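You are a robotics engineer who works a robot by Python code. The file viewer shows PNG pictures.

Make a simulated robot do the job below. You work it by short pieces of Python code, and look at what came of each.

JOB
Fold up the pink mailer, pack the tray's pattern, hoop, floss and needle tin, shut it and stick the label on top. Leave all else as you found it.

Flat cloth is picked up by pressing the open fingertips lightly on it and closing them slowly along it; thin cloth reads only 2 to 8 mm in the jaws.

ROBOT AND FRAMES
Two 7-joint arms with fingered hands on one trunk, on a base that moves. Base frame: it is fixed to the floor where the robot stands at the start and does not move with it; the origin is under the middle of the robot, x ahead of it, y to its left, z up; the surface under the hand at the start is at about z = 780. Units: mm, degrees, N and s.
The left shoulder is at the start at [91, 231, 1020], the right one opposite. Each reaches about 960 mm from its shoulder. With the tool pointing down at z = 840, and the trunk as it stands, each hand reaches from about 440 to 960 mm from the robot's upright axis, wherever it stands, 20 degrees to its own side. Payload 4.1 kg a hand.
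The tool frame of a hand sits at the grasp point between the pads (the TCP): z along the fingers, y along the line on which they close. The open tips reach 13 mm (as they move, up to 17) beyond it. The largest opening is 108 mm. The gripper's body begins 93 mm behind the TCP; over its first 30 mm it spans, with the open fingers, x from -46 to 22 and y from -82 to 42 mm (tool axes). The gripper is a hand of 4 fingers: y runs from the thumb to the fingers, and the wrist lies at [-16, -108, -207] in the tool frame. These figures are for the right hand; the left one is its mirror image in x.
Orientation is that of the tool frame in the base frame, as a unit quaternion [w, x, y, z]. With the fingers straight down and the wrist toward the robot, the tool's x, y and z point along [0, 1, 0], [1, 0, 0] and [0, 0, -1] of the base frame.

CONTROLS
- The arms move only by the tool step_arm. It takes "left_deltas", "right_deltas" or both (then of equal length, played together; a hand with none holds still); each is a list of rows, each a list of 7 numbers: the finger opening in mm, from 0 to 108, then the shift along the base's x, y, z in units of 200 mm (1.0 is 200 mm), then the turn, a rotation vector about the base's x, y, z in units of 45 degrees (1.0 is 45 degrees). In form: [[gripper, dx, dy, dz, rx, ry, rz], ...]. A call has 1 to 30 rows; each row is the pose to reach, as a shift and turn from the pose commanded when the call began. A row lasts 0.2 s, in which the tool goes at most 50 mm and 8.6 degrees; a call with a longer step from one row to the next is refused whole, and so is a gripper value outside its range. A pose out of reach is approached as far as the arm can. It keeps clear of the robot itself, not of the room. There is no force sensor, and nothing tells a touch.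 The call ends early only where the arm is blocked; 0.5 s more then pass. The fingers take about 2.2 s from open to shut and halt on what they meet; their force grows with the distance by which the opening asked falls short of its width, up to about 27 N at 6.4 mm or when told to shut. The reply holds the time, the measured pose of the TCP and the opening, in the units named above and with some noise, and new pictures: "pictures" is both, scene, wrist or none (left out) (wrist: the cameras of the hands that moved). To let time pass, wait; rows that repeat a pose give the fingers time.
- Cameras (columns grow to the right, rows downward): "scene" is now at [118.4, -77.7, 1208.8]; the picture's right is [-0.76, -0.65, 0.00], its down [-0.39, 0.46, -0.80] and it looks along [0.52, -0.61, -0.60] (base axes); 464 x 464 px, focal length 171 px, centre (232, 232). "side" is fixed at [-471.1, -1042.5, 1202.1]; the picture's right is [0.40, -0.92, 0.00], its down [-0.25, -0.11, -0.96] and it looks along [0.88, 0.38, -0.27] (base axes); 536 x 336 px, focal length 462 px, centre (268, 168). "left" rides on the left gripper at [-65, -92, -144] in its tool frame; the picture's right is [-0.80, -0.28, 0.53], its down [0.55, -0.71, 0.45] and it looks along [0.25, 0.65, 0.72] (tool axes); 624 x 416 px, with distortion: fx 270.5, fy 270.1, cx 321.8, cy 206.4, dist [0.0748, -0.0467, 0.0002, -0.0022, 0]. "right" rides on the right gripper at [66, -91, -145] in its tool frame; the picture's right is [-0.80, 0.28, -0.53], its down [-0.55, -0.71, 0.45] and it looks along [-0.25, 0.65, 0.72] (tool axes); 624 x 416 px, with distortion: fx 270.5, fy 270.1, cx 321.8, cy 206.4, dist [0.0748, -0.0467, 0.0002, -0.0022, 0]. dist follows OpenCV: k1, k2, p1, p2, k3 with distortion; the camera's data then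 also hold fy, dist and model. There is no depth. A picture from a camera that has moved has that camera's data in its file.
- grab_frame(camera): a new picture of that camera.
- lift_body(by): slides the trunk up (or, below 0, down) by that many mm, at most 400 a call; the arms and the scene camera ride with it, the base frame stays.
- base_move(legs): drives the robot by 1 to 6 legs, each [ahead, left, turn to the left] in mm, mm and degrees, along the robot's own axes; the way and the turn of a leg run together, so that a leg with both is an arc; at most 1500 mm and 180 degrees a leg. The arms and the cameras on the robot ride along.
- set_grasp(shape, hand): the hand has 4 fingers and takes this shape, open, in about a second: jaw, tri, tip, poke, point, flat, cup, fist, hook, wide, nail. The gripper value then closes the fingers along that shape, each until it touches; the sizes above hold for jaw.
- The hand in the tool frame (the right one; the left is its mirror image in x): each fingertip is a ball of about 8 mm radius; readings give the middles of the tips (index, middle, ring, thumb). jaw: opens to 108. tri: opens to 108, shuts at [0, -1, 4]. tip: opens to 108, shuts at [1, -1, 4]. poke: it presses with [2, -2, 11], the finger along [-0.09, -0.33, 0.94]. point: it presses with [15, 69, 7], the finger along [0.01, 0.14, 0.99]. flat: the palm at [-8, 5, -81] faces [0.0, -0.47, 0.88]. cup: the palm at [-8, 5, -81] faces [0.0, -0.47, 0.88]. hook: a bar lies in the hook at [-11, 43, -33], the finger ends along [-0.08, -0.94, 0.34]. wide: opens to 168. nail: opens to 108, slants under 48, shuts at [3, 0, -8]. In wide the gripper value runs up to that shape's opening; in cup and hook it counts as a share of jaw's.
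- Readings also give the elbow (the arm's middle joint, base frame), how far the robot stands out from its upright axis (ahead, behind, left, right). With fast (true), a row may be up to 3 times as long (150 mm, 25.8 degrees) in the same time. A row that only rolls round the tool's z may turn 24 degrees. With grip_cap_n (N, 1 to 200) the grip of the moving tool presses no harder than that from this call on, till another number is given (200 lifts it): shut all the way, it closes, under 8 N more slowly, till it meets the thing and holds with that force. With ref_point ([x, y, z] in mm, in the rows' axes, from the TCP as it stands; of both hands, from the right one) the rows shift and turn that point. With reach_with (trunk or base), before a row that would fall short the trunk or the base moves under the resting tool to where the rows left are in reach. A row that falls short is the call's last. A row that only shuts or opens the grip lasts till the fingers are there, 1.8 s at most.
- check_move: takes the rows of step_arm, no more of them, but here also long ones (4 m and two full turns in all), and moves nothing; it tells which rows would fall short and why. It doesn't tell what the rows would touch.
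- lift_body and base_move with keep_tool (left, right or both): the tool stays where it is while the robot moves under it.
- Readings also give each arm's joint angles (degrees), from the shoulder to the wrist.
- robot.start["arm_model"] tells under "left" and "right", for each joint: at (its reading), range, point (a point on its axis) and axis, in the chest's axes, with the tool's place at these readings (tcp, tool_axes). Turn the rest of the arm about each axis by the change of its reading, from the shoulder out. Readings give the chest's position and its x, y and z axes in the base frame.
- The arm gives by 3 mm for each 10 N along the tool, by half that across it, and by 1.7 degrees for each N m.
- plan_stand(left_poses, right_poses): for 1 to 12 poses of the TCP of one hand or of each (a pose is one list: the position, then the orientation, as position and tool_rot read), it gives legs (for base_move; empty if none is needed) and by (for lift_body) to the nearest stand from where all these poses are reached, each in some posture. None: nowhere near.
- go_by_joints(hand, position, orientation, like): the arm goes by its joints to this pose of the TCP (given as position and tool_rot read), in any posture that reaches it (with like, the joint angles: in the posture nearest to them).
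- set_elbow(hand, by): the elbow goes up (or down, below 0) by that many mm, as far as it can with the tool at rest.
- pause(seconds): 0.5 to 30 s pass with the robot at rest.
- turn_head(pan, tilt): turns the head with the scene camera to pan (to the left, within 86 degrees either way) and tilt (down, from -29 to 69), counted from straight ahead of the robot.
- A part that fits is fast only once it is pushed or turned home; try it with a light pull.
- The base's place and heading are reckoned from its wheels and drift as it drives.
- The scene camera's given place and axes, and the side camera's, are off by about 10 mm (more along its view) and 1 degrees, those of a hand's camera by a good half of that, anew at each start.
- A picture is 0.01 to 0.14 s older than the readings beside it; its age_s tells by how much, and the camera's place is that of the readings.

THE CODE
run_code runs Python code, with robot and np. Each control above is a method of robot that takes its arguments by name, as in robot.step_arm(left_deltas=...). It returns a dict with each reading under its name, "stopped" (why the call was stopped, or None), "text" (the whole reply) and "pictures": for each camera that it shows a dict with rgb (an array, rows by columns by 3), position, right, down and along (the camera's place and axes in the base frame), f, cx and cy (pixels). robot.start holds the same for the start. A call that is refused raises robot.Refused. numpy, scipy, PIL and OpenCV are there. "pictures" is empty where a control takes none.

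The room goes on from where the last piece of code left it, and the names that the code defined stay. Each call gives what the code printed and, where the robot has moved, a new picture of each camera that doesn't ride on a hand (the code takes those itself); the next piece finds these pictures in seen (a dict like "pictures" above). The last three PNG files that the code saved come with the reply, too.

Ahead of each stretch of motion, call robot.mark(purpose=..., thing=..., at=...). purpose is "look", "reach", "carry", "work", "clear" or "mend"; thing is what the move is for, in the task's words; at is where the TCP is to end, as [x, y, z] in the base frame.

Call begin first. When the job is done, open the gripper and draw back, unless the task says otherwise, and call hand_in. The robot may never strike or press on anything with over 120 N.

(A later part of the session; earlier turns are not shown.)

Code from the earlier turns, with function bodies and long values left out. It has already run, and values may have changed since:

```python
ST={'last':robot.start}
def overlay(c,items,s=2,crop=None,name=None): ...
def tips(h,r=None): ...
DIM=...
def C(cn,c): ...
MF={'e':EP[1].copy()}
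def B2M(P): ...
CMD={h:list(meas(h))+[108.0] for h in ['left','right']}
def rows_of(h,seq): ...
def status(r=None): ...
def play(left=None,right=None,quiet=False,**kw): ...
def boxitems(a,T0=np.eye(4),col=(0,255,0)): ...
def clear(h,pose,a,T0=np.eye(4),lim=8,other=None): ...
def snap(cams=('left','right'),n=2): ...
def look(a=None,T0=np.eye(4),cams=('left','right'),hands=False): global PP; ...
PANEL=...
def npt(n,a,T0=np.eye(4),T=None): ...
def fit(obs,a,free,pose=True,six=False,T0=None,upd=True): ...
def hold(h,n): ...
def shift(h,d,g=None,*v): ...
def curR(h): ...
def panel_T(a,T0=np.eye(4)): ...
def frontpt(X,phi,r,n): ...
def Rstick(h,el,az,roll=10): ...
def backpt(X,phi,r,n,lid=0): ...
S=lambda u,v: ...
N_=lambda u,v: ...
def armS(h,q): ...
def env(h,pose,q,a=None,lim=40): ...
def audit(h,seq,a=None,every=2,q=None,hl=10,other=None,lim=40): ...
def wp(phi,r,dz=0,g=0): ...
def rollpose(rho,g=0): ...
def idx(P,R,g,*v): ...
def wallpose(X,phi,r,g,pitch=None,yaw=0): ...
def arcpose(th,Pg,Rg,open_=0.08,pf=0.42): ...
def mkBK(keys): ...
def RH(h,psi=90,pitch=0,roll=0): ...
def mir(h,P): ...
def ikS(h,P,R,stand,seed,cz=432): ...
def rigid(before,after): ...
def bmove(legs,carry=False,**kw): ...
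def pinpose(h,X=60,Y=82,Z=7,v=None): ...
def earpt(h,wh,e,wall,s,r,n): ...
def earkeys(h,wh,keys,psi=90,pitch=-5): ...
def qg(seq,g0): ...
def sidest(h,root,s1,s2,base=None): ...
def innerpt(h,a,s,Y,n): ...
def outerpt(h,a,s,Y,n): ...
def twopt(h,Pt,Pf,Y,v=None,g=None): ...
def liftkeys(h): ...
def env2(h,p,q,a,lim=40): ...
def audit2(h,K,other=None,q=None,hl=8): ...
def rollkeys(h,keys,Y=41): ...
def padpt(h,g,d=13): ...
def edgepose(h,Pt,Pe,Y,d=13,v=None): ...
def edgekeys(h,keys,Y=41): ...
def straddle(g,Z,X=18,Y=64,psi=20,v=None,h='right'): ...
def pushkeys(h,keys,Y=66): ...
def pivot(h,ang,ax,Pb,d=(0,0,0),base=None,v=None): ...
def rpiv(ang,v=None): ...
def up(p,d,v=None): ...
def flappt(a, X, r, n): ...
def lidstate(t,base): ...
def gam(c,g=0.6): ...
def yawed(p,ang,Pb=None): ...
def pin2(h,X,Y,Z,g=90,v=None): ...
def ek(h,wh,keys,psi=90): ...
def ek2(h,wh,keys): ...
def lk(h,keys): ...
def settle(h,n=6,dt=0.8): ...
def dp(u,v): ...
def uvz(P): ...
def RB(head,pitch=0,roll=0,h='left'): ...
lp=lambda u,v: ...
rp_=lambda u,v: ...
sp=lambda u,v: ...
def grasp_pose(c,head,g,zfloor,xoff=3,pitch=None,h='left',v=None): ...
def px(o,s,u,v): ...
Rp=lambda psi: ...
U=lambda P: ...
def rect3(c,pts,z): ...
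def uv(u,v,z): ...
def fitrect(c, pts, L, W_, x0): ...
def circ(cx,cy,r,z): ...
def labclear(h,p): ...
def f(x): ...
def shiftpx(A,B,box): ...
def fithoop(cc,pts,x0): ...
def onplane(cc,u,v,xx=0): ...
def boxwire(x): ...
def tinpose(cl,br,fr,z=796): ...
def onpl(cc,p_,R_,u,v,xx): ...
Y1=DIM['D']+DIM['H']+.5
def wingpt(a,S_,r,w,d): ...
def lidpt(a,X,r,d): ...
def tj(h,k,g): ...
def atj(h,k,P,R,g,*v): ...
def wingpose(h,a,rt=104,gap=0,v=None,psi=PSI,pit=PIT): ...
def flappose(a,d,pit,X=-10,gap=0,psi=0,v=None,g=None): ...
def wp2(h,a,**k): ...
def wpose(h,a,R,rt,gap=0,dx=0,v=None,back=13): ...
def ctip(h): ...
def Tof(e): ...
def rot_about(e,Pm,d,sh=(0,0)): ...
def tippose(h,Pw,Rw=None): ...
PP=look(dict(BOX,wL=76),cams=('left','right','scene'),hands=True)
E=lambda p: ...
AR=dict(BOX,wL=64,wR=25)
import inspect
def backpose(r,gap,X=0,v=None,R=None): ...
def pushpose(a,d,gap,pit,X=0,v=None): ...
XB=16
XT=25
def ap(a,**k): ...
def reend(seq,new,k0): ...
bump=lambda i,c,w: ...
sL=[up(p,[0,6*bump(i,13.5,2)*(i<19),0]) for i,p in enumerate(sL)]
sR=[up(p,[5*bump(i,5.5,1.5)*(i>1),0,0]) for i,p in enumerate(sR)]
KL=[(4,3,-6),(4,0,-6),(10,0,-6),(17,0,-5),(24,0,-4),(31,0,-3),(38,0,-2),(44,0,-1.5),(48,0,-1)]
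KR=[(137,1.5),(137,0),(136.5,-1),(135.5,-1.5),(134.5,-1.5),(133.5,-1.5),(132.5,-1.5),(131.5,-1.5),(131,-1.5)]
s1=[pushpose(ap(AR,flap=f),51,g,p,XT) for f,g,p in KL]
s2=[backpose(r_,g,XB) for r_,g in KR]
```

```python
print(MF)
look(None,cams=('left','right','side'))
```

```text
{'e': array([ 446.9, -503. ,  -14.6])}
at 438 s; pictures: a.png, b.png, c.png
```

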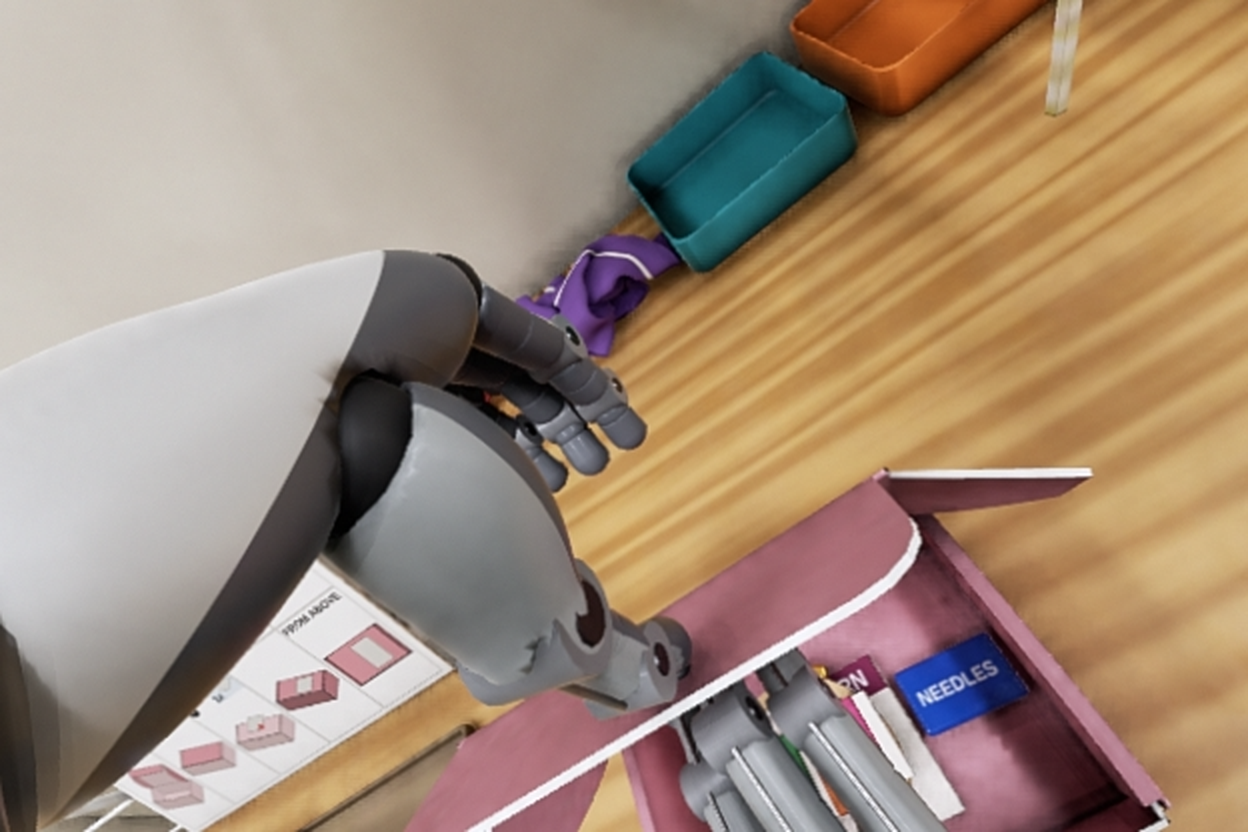

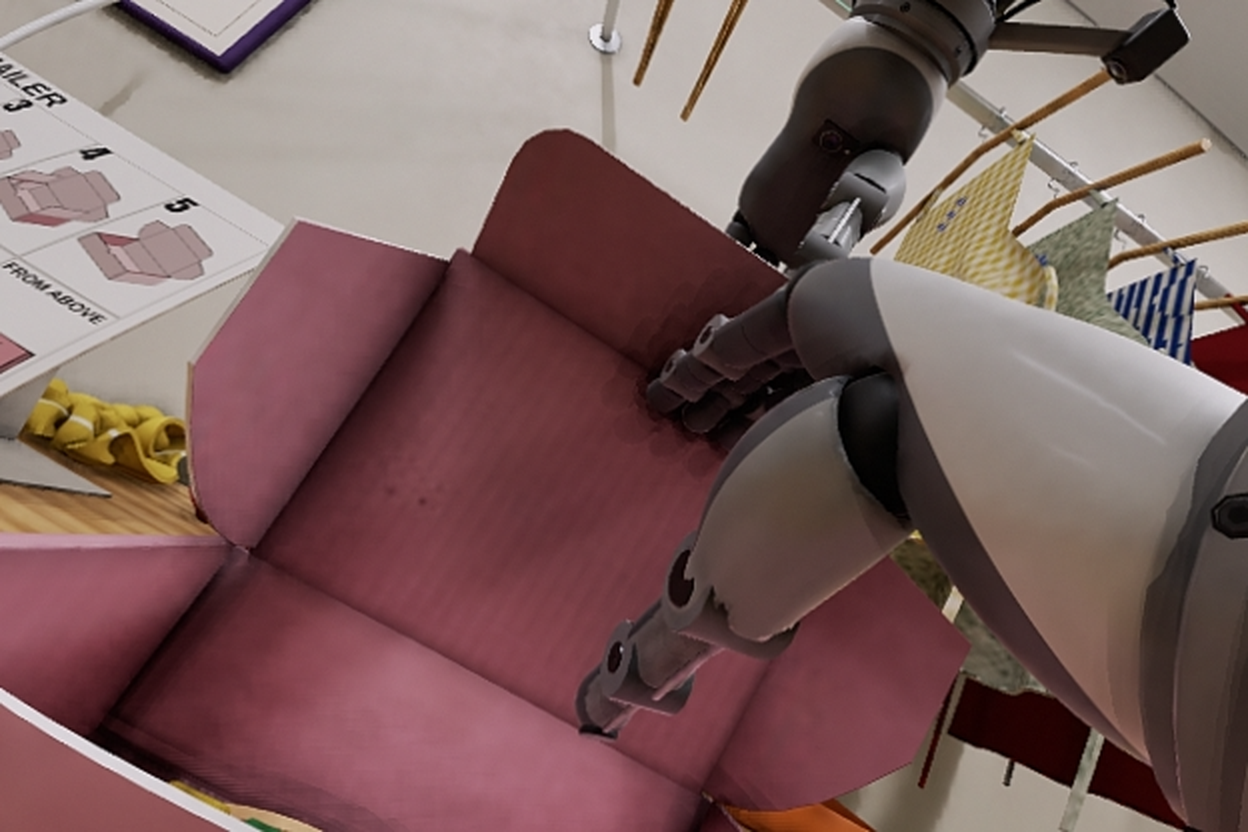

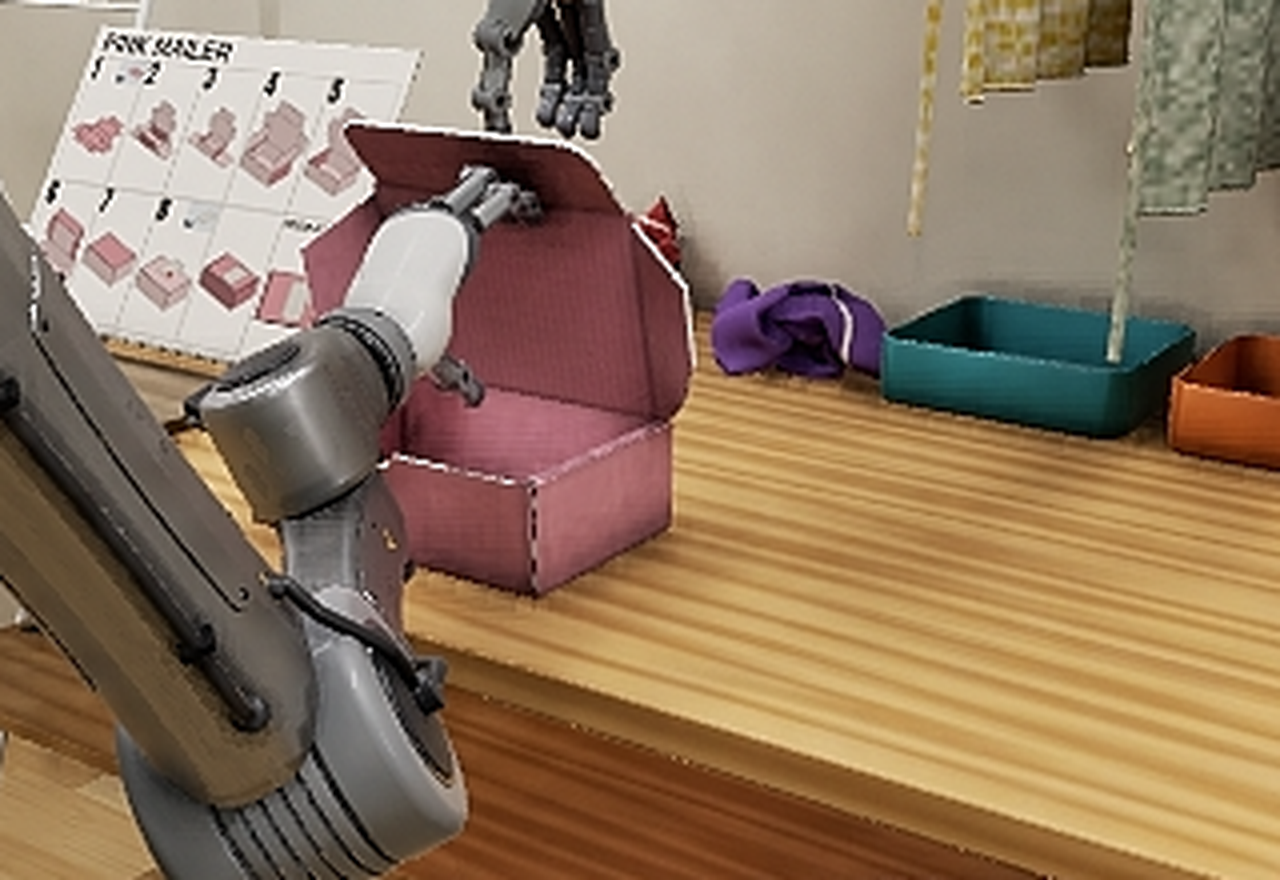

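```python
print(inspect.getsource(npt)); 
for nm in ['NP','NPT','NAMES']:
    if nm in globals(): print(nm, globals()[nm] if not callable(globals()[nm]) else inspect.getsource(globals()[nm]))
r=robot.pause(seconds=0.5); ST['last']=r; status(); print([B2M(t).round(1) for t in tips('left')],[B2M(t).round(1) for t in tips('right')])
```

```text
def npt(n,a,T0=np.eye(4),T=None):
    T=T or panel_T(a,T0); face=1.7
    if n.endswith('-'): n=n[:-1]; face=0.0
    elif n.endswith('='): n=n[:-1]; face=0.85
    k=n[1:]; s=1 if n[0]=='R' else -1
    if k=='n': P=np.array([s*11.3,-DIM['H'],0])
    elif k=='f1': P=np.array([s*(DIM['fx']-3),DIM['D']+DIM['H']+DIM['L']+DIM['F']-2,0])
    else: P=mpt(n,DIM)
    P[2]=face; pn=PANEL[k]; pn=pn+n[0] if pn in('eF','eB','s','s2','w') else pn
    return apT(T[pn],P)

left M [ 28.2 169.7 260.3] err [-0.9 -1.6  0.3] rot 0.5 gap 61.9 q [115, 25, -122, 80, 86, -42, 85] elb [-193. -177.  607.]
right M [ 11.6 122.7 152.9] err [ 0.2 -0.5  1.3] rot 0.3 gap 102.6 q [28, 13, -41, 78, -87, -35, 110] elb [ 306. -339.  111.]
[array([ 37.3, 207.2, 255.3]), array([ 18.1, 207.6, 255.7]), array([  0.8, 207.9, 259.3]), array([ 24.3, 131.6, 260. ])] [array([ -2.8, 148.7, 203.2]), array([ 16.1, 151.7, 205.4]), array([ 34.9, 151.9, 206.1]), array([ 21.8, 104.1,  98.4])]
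at 438 s; pictures: scene, side
```

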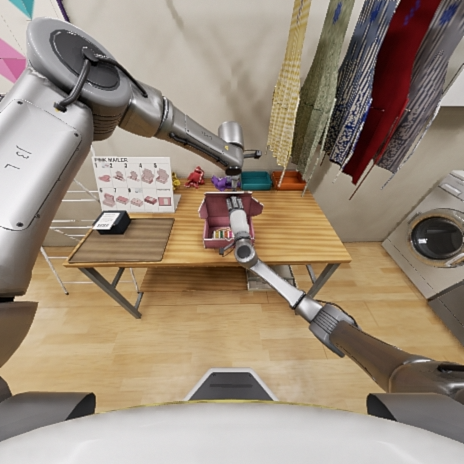

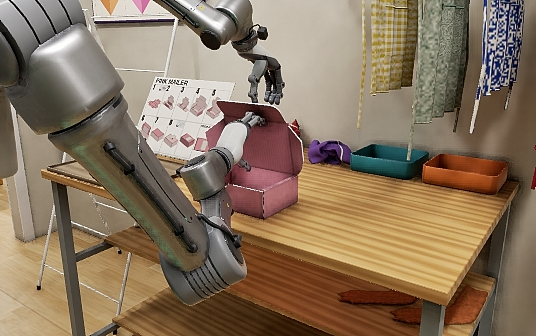

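```python
print(PANEL)
look(None,cams=('left','right','side'))
for n in ['RF','RB','RoF','Rw0','Rw1','Rw2','Rw3','Rf0','Rf1']: print(n,npt(n,AR).round(1))
```

```text
{'F': 'floor', 'B': 'floor', 's1': 'floor', 's2': 'floor', 's3': 'floor', 's4': 'floor', 'eF1': 'eF', 'eF2': 'eF', 'eF3': 'eF', 'eF4': 'f', 'eB1': 'eB', 'eB2': 'eB', 'eB3': 'eB', 'eB4': 'b', 'oF': 's', 'oB': 's', 'iF': 's2', 'iB': 's2', 'w0': 'lid', 'w1': 'w', 'w2': 'w', 'w3': 'lid', 'f0': 'lid', 'n': 'f', 'f1': 'flap'}
RF [112.8   0.5   1.7]
RB [112.8 151.1   1.7]
RoF [113.3   2.   72.6]
Rw0 [104.9 150.2  72.2]
Rw1 [155.2 122.5 136.2]
Rw2 [155.2 126.2 188.4]
Rw3 [104.9 160.  210.7]
Rf0 [ 98.2 160.2 213.7]
Rf1 [ 95.2 160.4 276.6]
at 438 s; pictures: a.png, b.png, c.png
```

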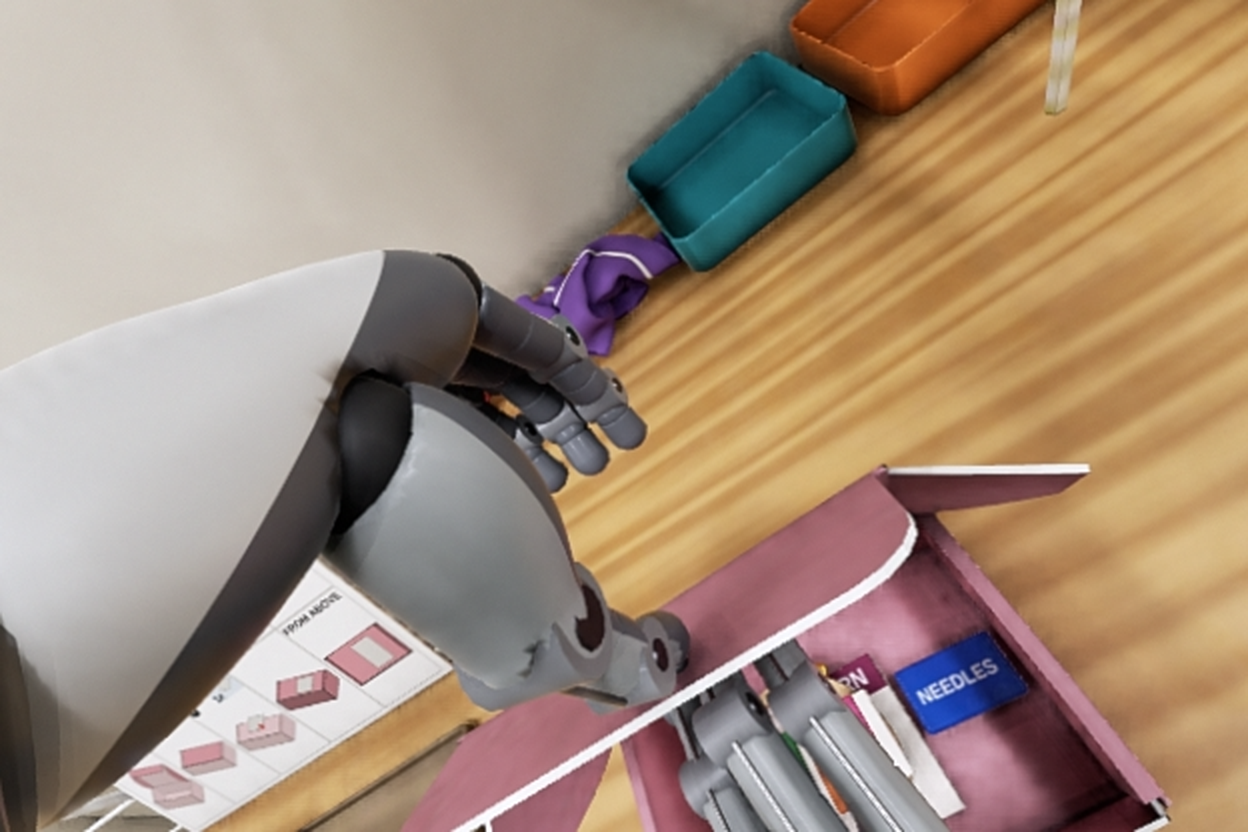

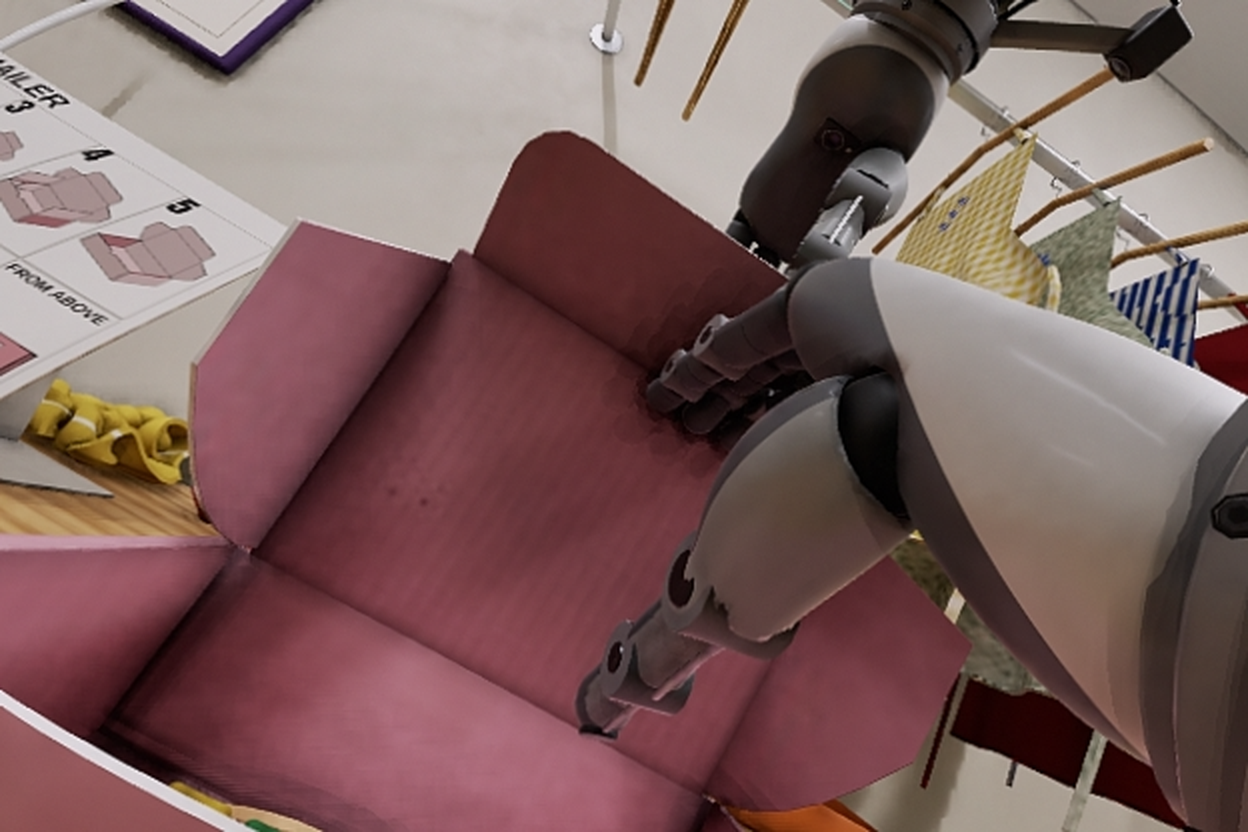

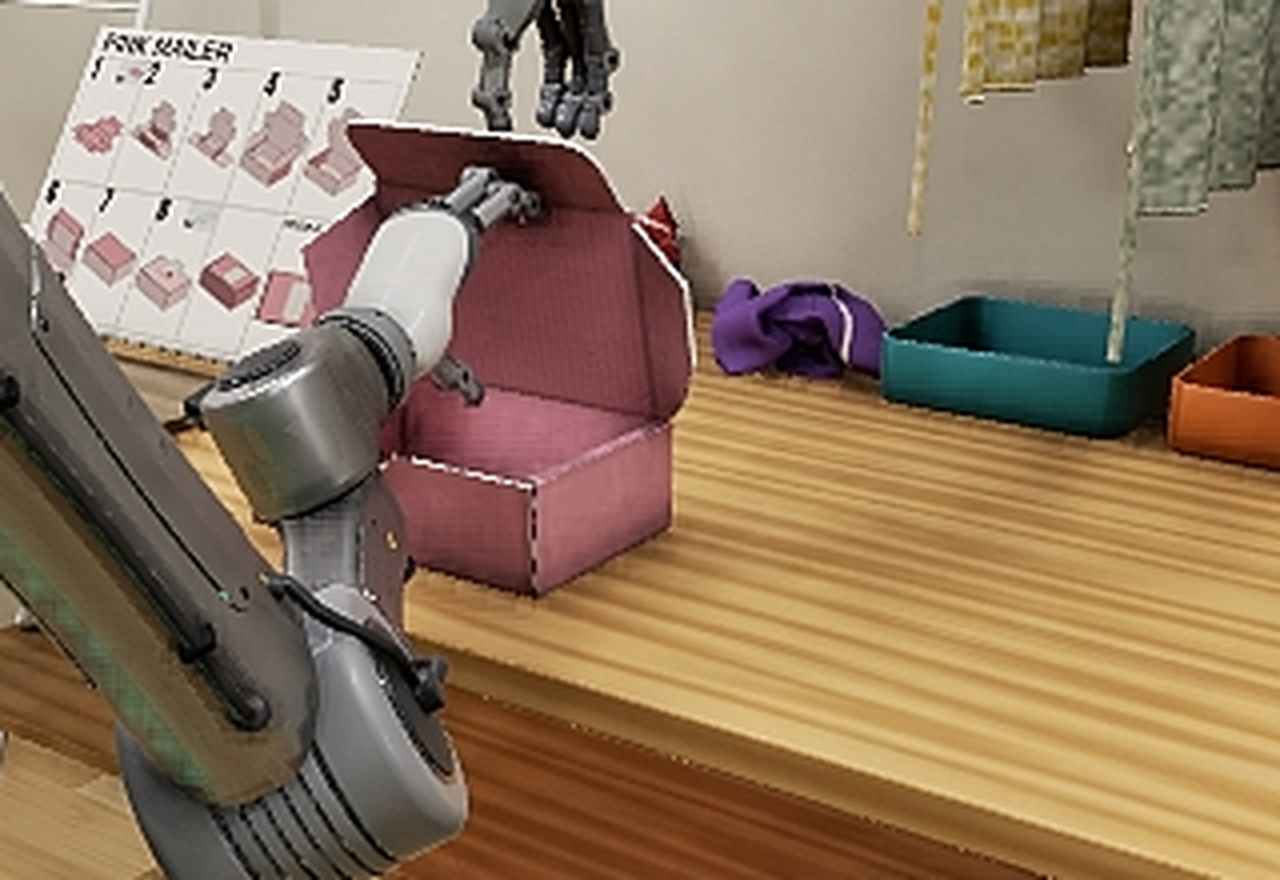

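```python
E_prev=MF['e'].copy()
A1=ap(AR,lid=16,flap=33)
obs=[('left',PP['left'],{'Rw2=':(1089,468),'Rw3=':(887,472),'Rf1=':(905,562),'RoF':(1165,800)},(0,0),2),
     ('right',PP['right'],{'Lw2':(302,222),'Lw1':(197,367),'Lw3':(447,263),'Lf0':(472,255),'Lf1':(540,136),'Lw0':(250,549),'Rw0':(706,796),'Rw2':(971,648),'Rw1':(914,762)},(0,0),2),
     ('side',PP['side'],{'RF-':(536,596),'RB-':(672,527),'Lf1=':(350,126),'Rw2=':(686,286),'Rw1=':(694,362),'Lw2':(305,250)},(130,70),4)]
fit(obs,A1,['lid','flap','wL','wR'])
for c,nm in zip(['left','right','side'],['a.png','b.png','c.png']):
    overlay(C(c,PP[c]),boxitems(A1),2 if c!='side' else 4,None if c!='side' else (130,70,450,290),nm)
def inpanel(a,k,P): return (np.linalg.inv(panel_T(a)[k])@np.r_[P,1])[:3]
Y2=DIM['D']+DIM['H']+DIM['L']+1
print('thumb on flap',inpanel(A1,'flap',B2M(tips('left')[3]))-[0,Y2,0]); print('fingers on lid',[ (inpanel(A1,'lid',B2M(t))-[0,Y1,0]).round(1) for t in tips('right')[:3]])
print(clear('right',tuple(CMD['right']),A1,lim=15,other=tuple(CMD['left'])))
```

```text
pose [ 482.4 -516.   -12.7] shift in M [ 3.7 37.6] dth 2.0 {'lid': np.float64(12.3), 'flap': np.float64(34.1), 'wL': np.float64(65.3), 'wR': np.float64(29.6)} 
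 rms 2.9 [(('left', 'Rw3='), [0.1, -3.0]), (('left', 'Rf1='), [10.7, -1.4]), (('left', 'RoF'), [-0.8, 6.9]), (('right', 'Lf0'), [-0.9, 6.1]), (('right', 'Lf1'), [-0.3, -4.4]), (('right', 'Lw0'), [-3.1, 4.1]), (('right', 'Rw0'), [-1.7, 5.1]), (('right', 'Rw1'), [-1.3, 2.8])]
thumb on flap [ 23.8  55.4 -10.9]
fingers on lid [array([ -2.7, 136.6,  15.2]), array([ 16.4, 138.4,  12.5]), array([ 35.2, 139.2,  12.8])]
{'lid/index': 6.0, 'lid/middle': 2.5, 'lid/ring': 3.1, 'flap/index': 8.0, 'flap/middle': 4.7, 'flap/ring': 4.4, 'OTHER/middle': 13.9, 'OTHER/ring': 12.8}
at 438 s; pictures: a.png, b.png, c.png
```

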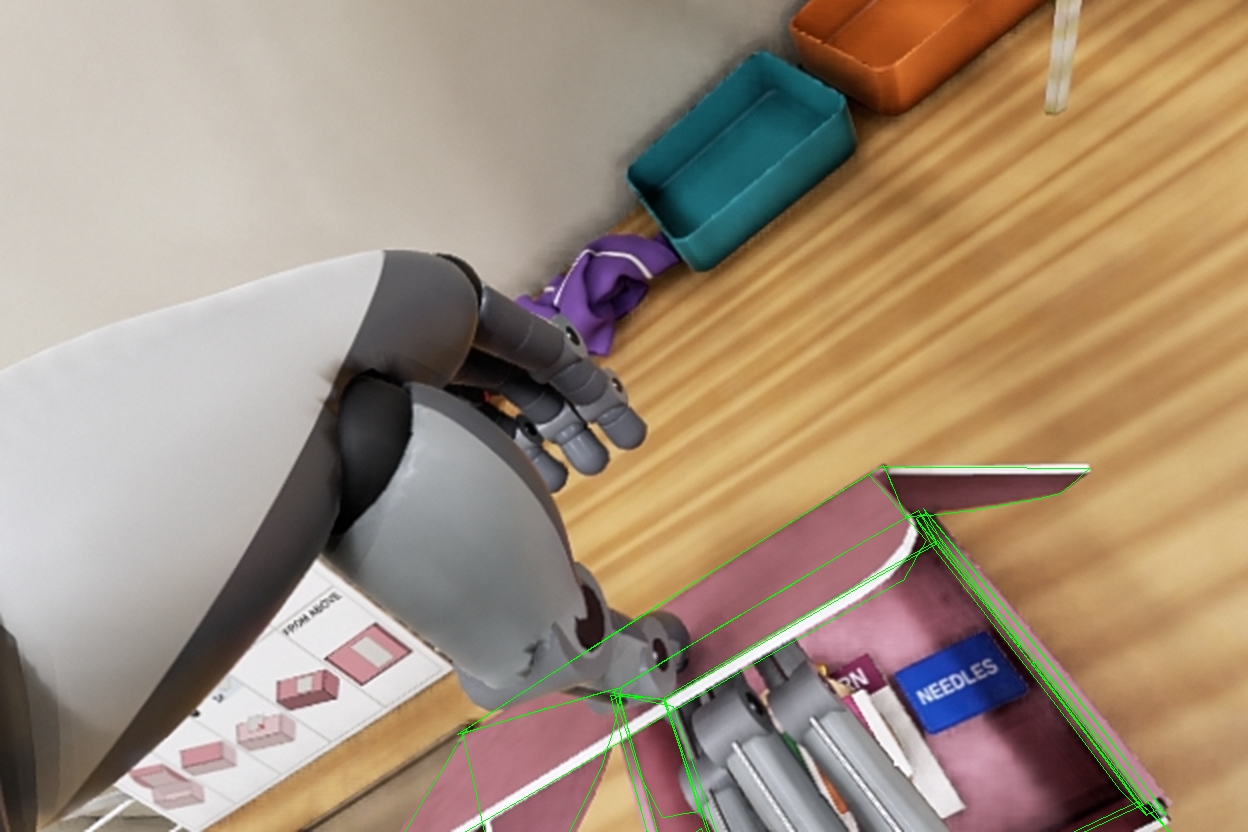

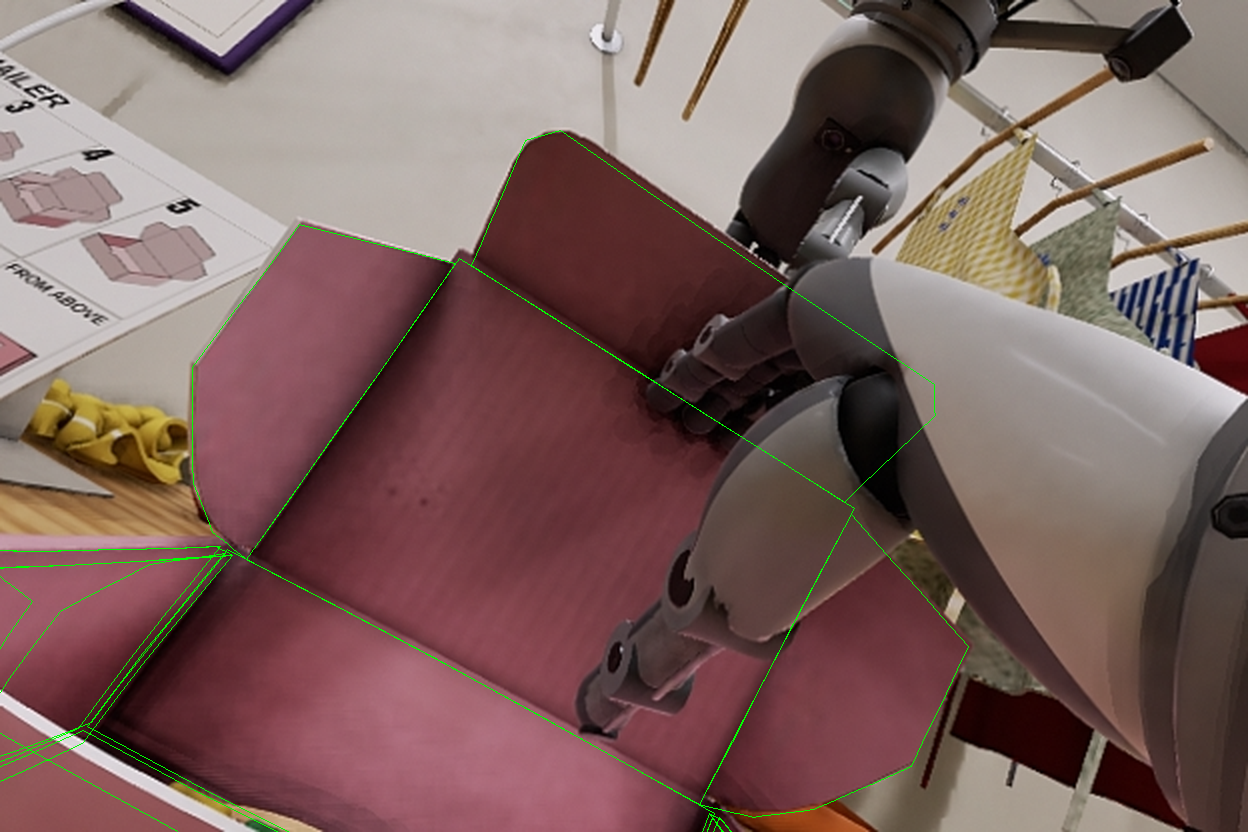

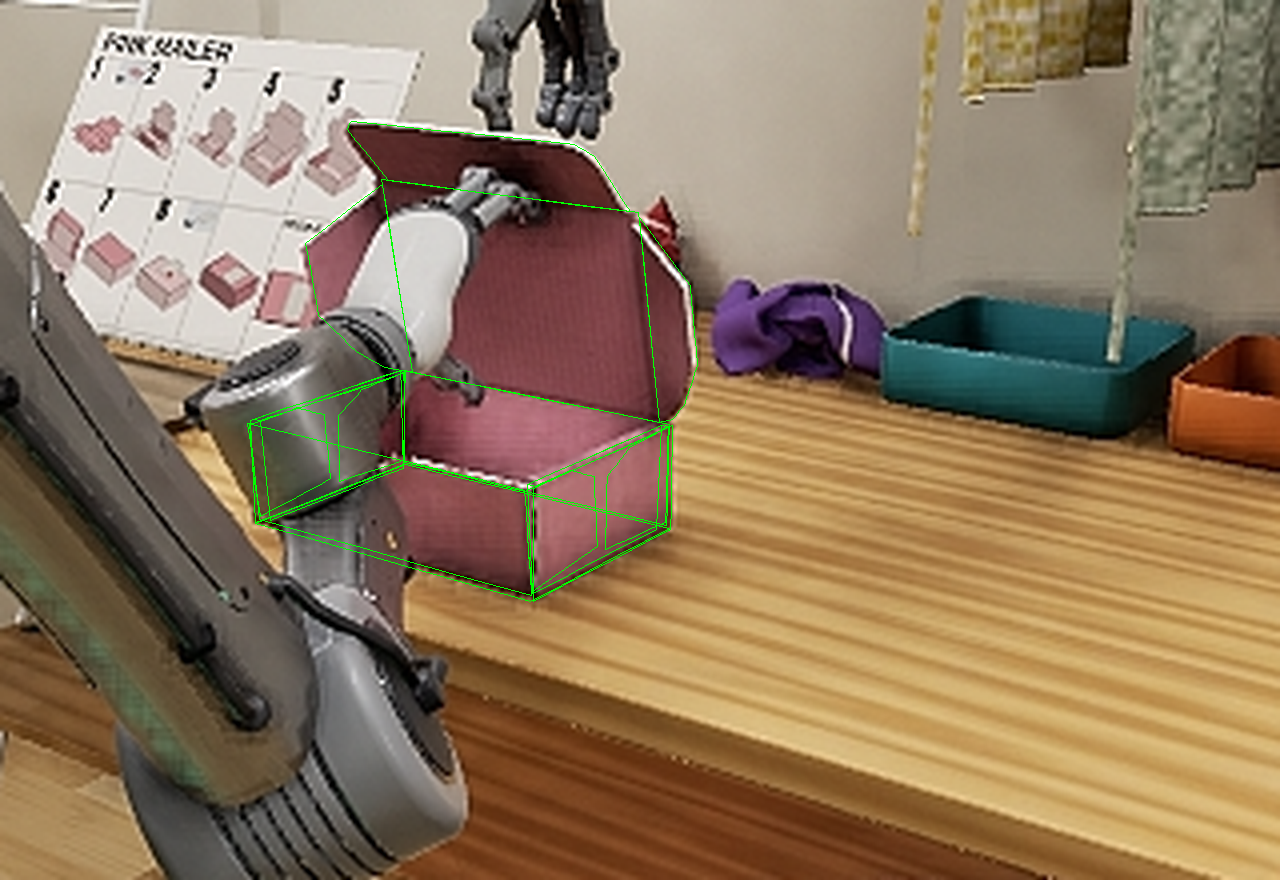

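```python
def back2(a,r,gap,X,pit,g,psi=9,v=None): return atj('right','middle',lidpt(a,X,r,-(1.8+9+gap)),RH('right',psi,pit),g,*([v] if v else []))
for fl in [50,60,70,80,90,100]:
    a=ap(A1,flap=fl)
    for pit,g in [(66,100),(74,100),(66,70),(74,70),(80,70),(80,44)]:
        for r_ in range(138,60,-3):
            p=back2(a,r_,1.5,16,pit,g); c=clear('right',p,a,lim=30)
            cf=min([v for k,v in c.items() if k.startswith('flap')]+[30])
            if cf>=3: break
        o={str(k):v for k,v in c.items() if not k.startswith(('flap','lid')) and v<15}
        print(fl,pit,g,'r',r_,o)
```

```text
50 66 100 r 135 {}
50 74 100 r 135 {}
50 66 70 r 129 {}
50 74 70 r 135 {}
50 80 70 r 135 {}
50 80 44 r 132 {}
60 66 100 r 129 {}
60 74 100 r 132 {}
60 66 70 r 123 {}
60 74 70 r 129 {}
60 80 70 r 132 {}
60 80 44 r 126 {}
70 66 100 r 123 {}
70 74 100 r 129 {}
70 66 70 r 114 {}
70 74 70 r 120 {}
70 80 70 r 126 {}
70 80 44 r 117 {}
80 66 100 r 114 {}
80 74 100 r 120 {}
80 66 70 r 105 {}
80 74 70 r 114 {}
80 80 70 r 117 {}
80 80 44 r 111 {}
90 66 100 r 105 {}
90 74 100 r 111 {}
90 66 70 r 93 {}
90 74 70 r 102 {}
90 80 70 r 108 {'f/palm': 8.5}
90 80 44 r 99 {'f/palm': 9.3}
100 66 100 r 93 {}
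100 74 100 r 102 {'f/palm': 9.0, 'f/thumb': 14.4}
100 66 70 r 81 {}
100 74 70 r 90 {'f/palm': 7.7}
100 80 70 r 99 {'f/palm': -0.2, 'table/wrist': 6.7}
100 80 44 r 87 {'f/palm': -1.1, 'f/wrist': 12.4, 'table/wrist': 7.7}
at 438 s; pictures: none, as the robot has not moved
```

```python
def push2(a,d,gap,pit,X=24,psi=-2,g=60,v=None): return atj('left','thumb',flappt(a,X,d,9+gap),RH('left',psi,pit),g,*([v] if v else []))
print(B2M(CMD['right'][0]),B2M(back2(A1,138,2.3,16,66,100)[0]),B2M(CMD['left'][0]),B2M(push2(A1,55,1.5,-1)[0]))
FL=[38,44,51,58,65,72,79,86,92,97,101,103]
RR=np.interp(FL,[34,45,55,65,75,85,95,103],[138,134,129,123,116,107,98,91]); PT=np.interp(FL,[34,103],[66,69]); DD=np.interp(FL,[34,70,103],[55,50,48])
s1=[push2(ap(A1,flap=f),d,1.2,-2) for f,d in zip(FL,DD)]; s2=[back2(A1,r_,2.0,16,p,100) for r_,p in zip(RR,PT)]
for f,pl,pr in list(zip(FL,s1,s2))[::2]+[(FL[-1],s1[-1],s2[-1])]:
    a=ap(A1,flap=f); print(f,{str(k):v for k,v in clear('left',pl,a,lim=12).items()},{str(k):v for k,v in clear('right',pr,a,lim=12,other=pl).items() if not k.startswith('lid')})
print(robot.check_move(left_deltas=rows_of('left',s1),right_deltas=rows_of('right',s2))['text'][:200])
q=audit2('right',[(s2[-1],ap(A1,flap=103))])
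```

```text
[ 10.6  85.3 151.6] [ 10.4  84.6 153.6] [ 30.  132.7 260. ] [ 26.8 131.8 261.2]
38 {'flap/thumb': 0.8} {'flap/index': 7.4, 'flap/middle': 4.2, 'flap/ring': 3.9, 'OTHER/middle': 10.9, 'OTHER/ring': 10.5}
51 {'flap/thumb': 0.5} {'flap/index': 10.6, 'flap/middle': 7.8, 'flap/ring': 6.7, 'OTHER/middle': 5.0, 'OTHER/ring': 6.4}
65 {'flap/thumb': 0.2} {'flap/ring': 9.2, 'OTHER/index': 10.2, 'OTHER/middle': 0.5, 'OTHER/ring': 3.2}
79 {'flap/thumb': -0.0} {'flap/middle': 11.9, 'flap/ring': 8.9, 'OTHER/index': 8.6, 'OTHER/middle': -0.9, 'OTHER/ring': 2.1}
92 {'flap/thumb': -0.1} {'flap/middle': 9.4, 'flap/ring': 8.8, 'OTHER/index': 8.9, 'OTHER/middle': -0.3, 'OTHER/ring': 2.8}
101 {'flap/thumb': -0.0} {'flap/index': 10.8, 'flap/middle': 7.8, 'flap/ring': 6.9, 'OTHER/index': 9.3, 'OTHER/middle': 0.2, 'OTHER/ring': 3.3}
103 {'flap/thumb': -0.0} {'flap/index': 10.6, 'flap/middle': 7.5, 'flap/ring': 6.5, 'OTHER/index': 9.4, 'OTHER/middle': 0.3, 'OTHER/ring': 3.4}
every row is in reach
left fingertips at the last pose, as now bent (base frame): [[623.0, -583.0, 979.0], [627.0, -564.0, 980.0], [630.0, -547.0, 984.0], [551.0, -556.0, 984.0]]
right fingertips at t
[ 10.  96. 106.] 100 [32, 15, -49, 65, -95, -43, 130]  {'table/fore': 5} {'lid/index': 5.9, 'lid/middle': 2.5, 'lid/ring': 3.3, 'flap/middle': 7.5, 'flap/ring': 6.5}
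at 438 s; pictures: scene, side
```

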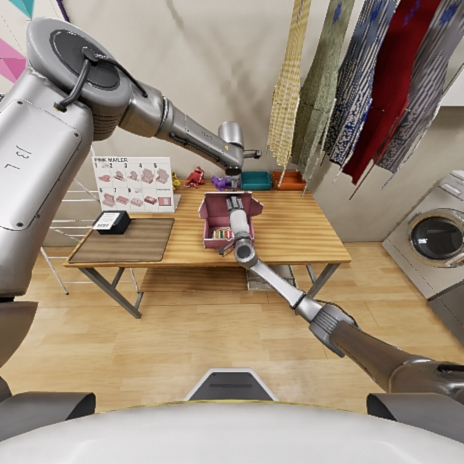

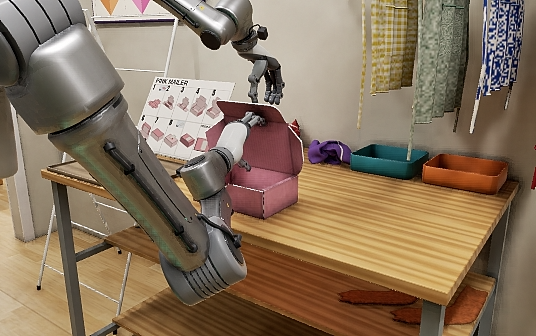

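```python
FL=[38,44,51,58,65,72,79,86,92,97,100]
RR=np.interp(FL,[34,45,55,65,75,85,95,100],[138,134,129,123,115,106,96,91]); PT=np.interp(FL,[34,100],[66,65]); DD=np.interp(FL,[34,70,100],[55,50,48])
s1=[push2(ap(A1,flap=f),d,1.2,-2) for f,d in zip(FL,DD)]; s2=[back2(A1,r_,2.0,16,p,100) for r_,p in zip(RR,PT)]
q=audit2('right',[(s2[i],ap(A1,flap=FL[i])) for i in (4,7,-1)])
robot.mark(purpose='work',thing='pink mailer front flap',at=[float(x) for x in s1[-1][0]])
play(left=s1,right=s2)
look(ap(A1,flap=100),cams=('left','right','side'))
```

```text
[ 10.  87. 139.] 100 [29, 14, -44, 75, -86, -37, 114]  {} {'lid/index': 6.0, 'lid/middle': 2.5, 'lid/ring': 3.1}
[ 10.  90. 122.] 100 [31, 15, -47, 72, -87, -39, 118]  {'table/fore': 29} {'lid/index': 6.0, 'lid/middle': 2.5, 'lid/ring': 3.1, 'flap/ring': 7.7}
[ 11.  93. 108.] 100 [32, 16, -49, 69, -87, -41, 121]  {'table/fore': 19} {'lid/index': 6.0, 'lid/middle': 2.5, 'lid/ring': 3.1, 'flap/middle': 6.5, 'flap/ring': 5.8}
left M [ 26.8 111.3 207.6] err [ 0.1 -2.6  0.7] rot 0.5 gap 62.5 q [113, 24, -125, 84, 80, -41, 97] elb [-201. -201.  592.]
right M [ 10.9  91.9 107.8] err [ 0.4 -0.9 -0.2] rot 0.6 gap 101.4 q [29, 13, -44, 70, -92, -37, 121] elb [ 291. -377.  111.]
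at 441 s; pictures: scene, side, a.png, b.png, c.png
```

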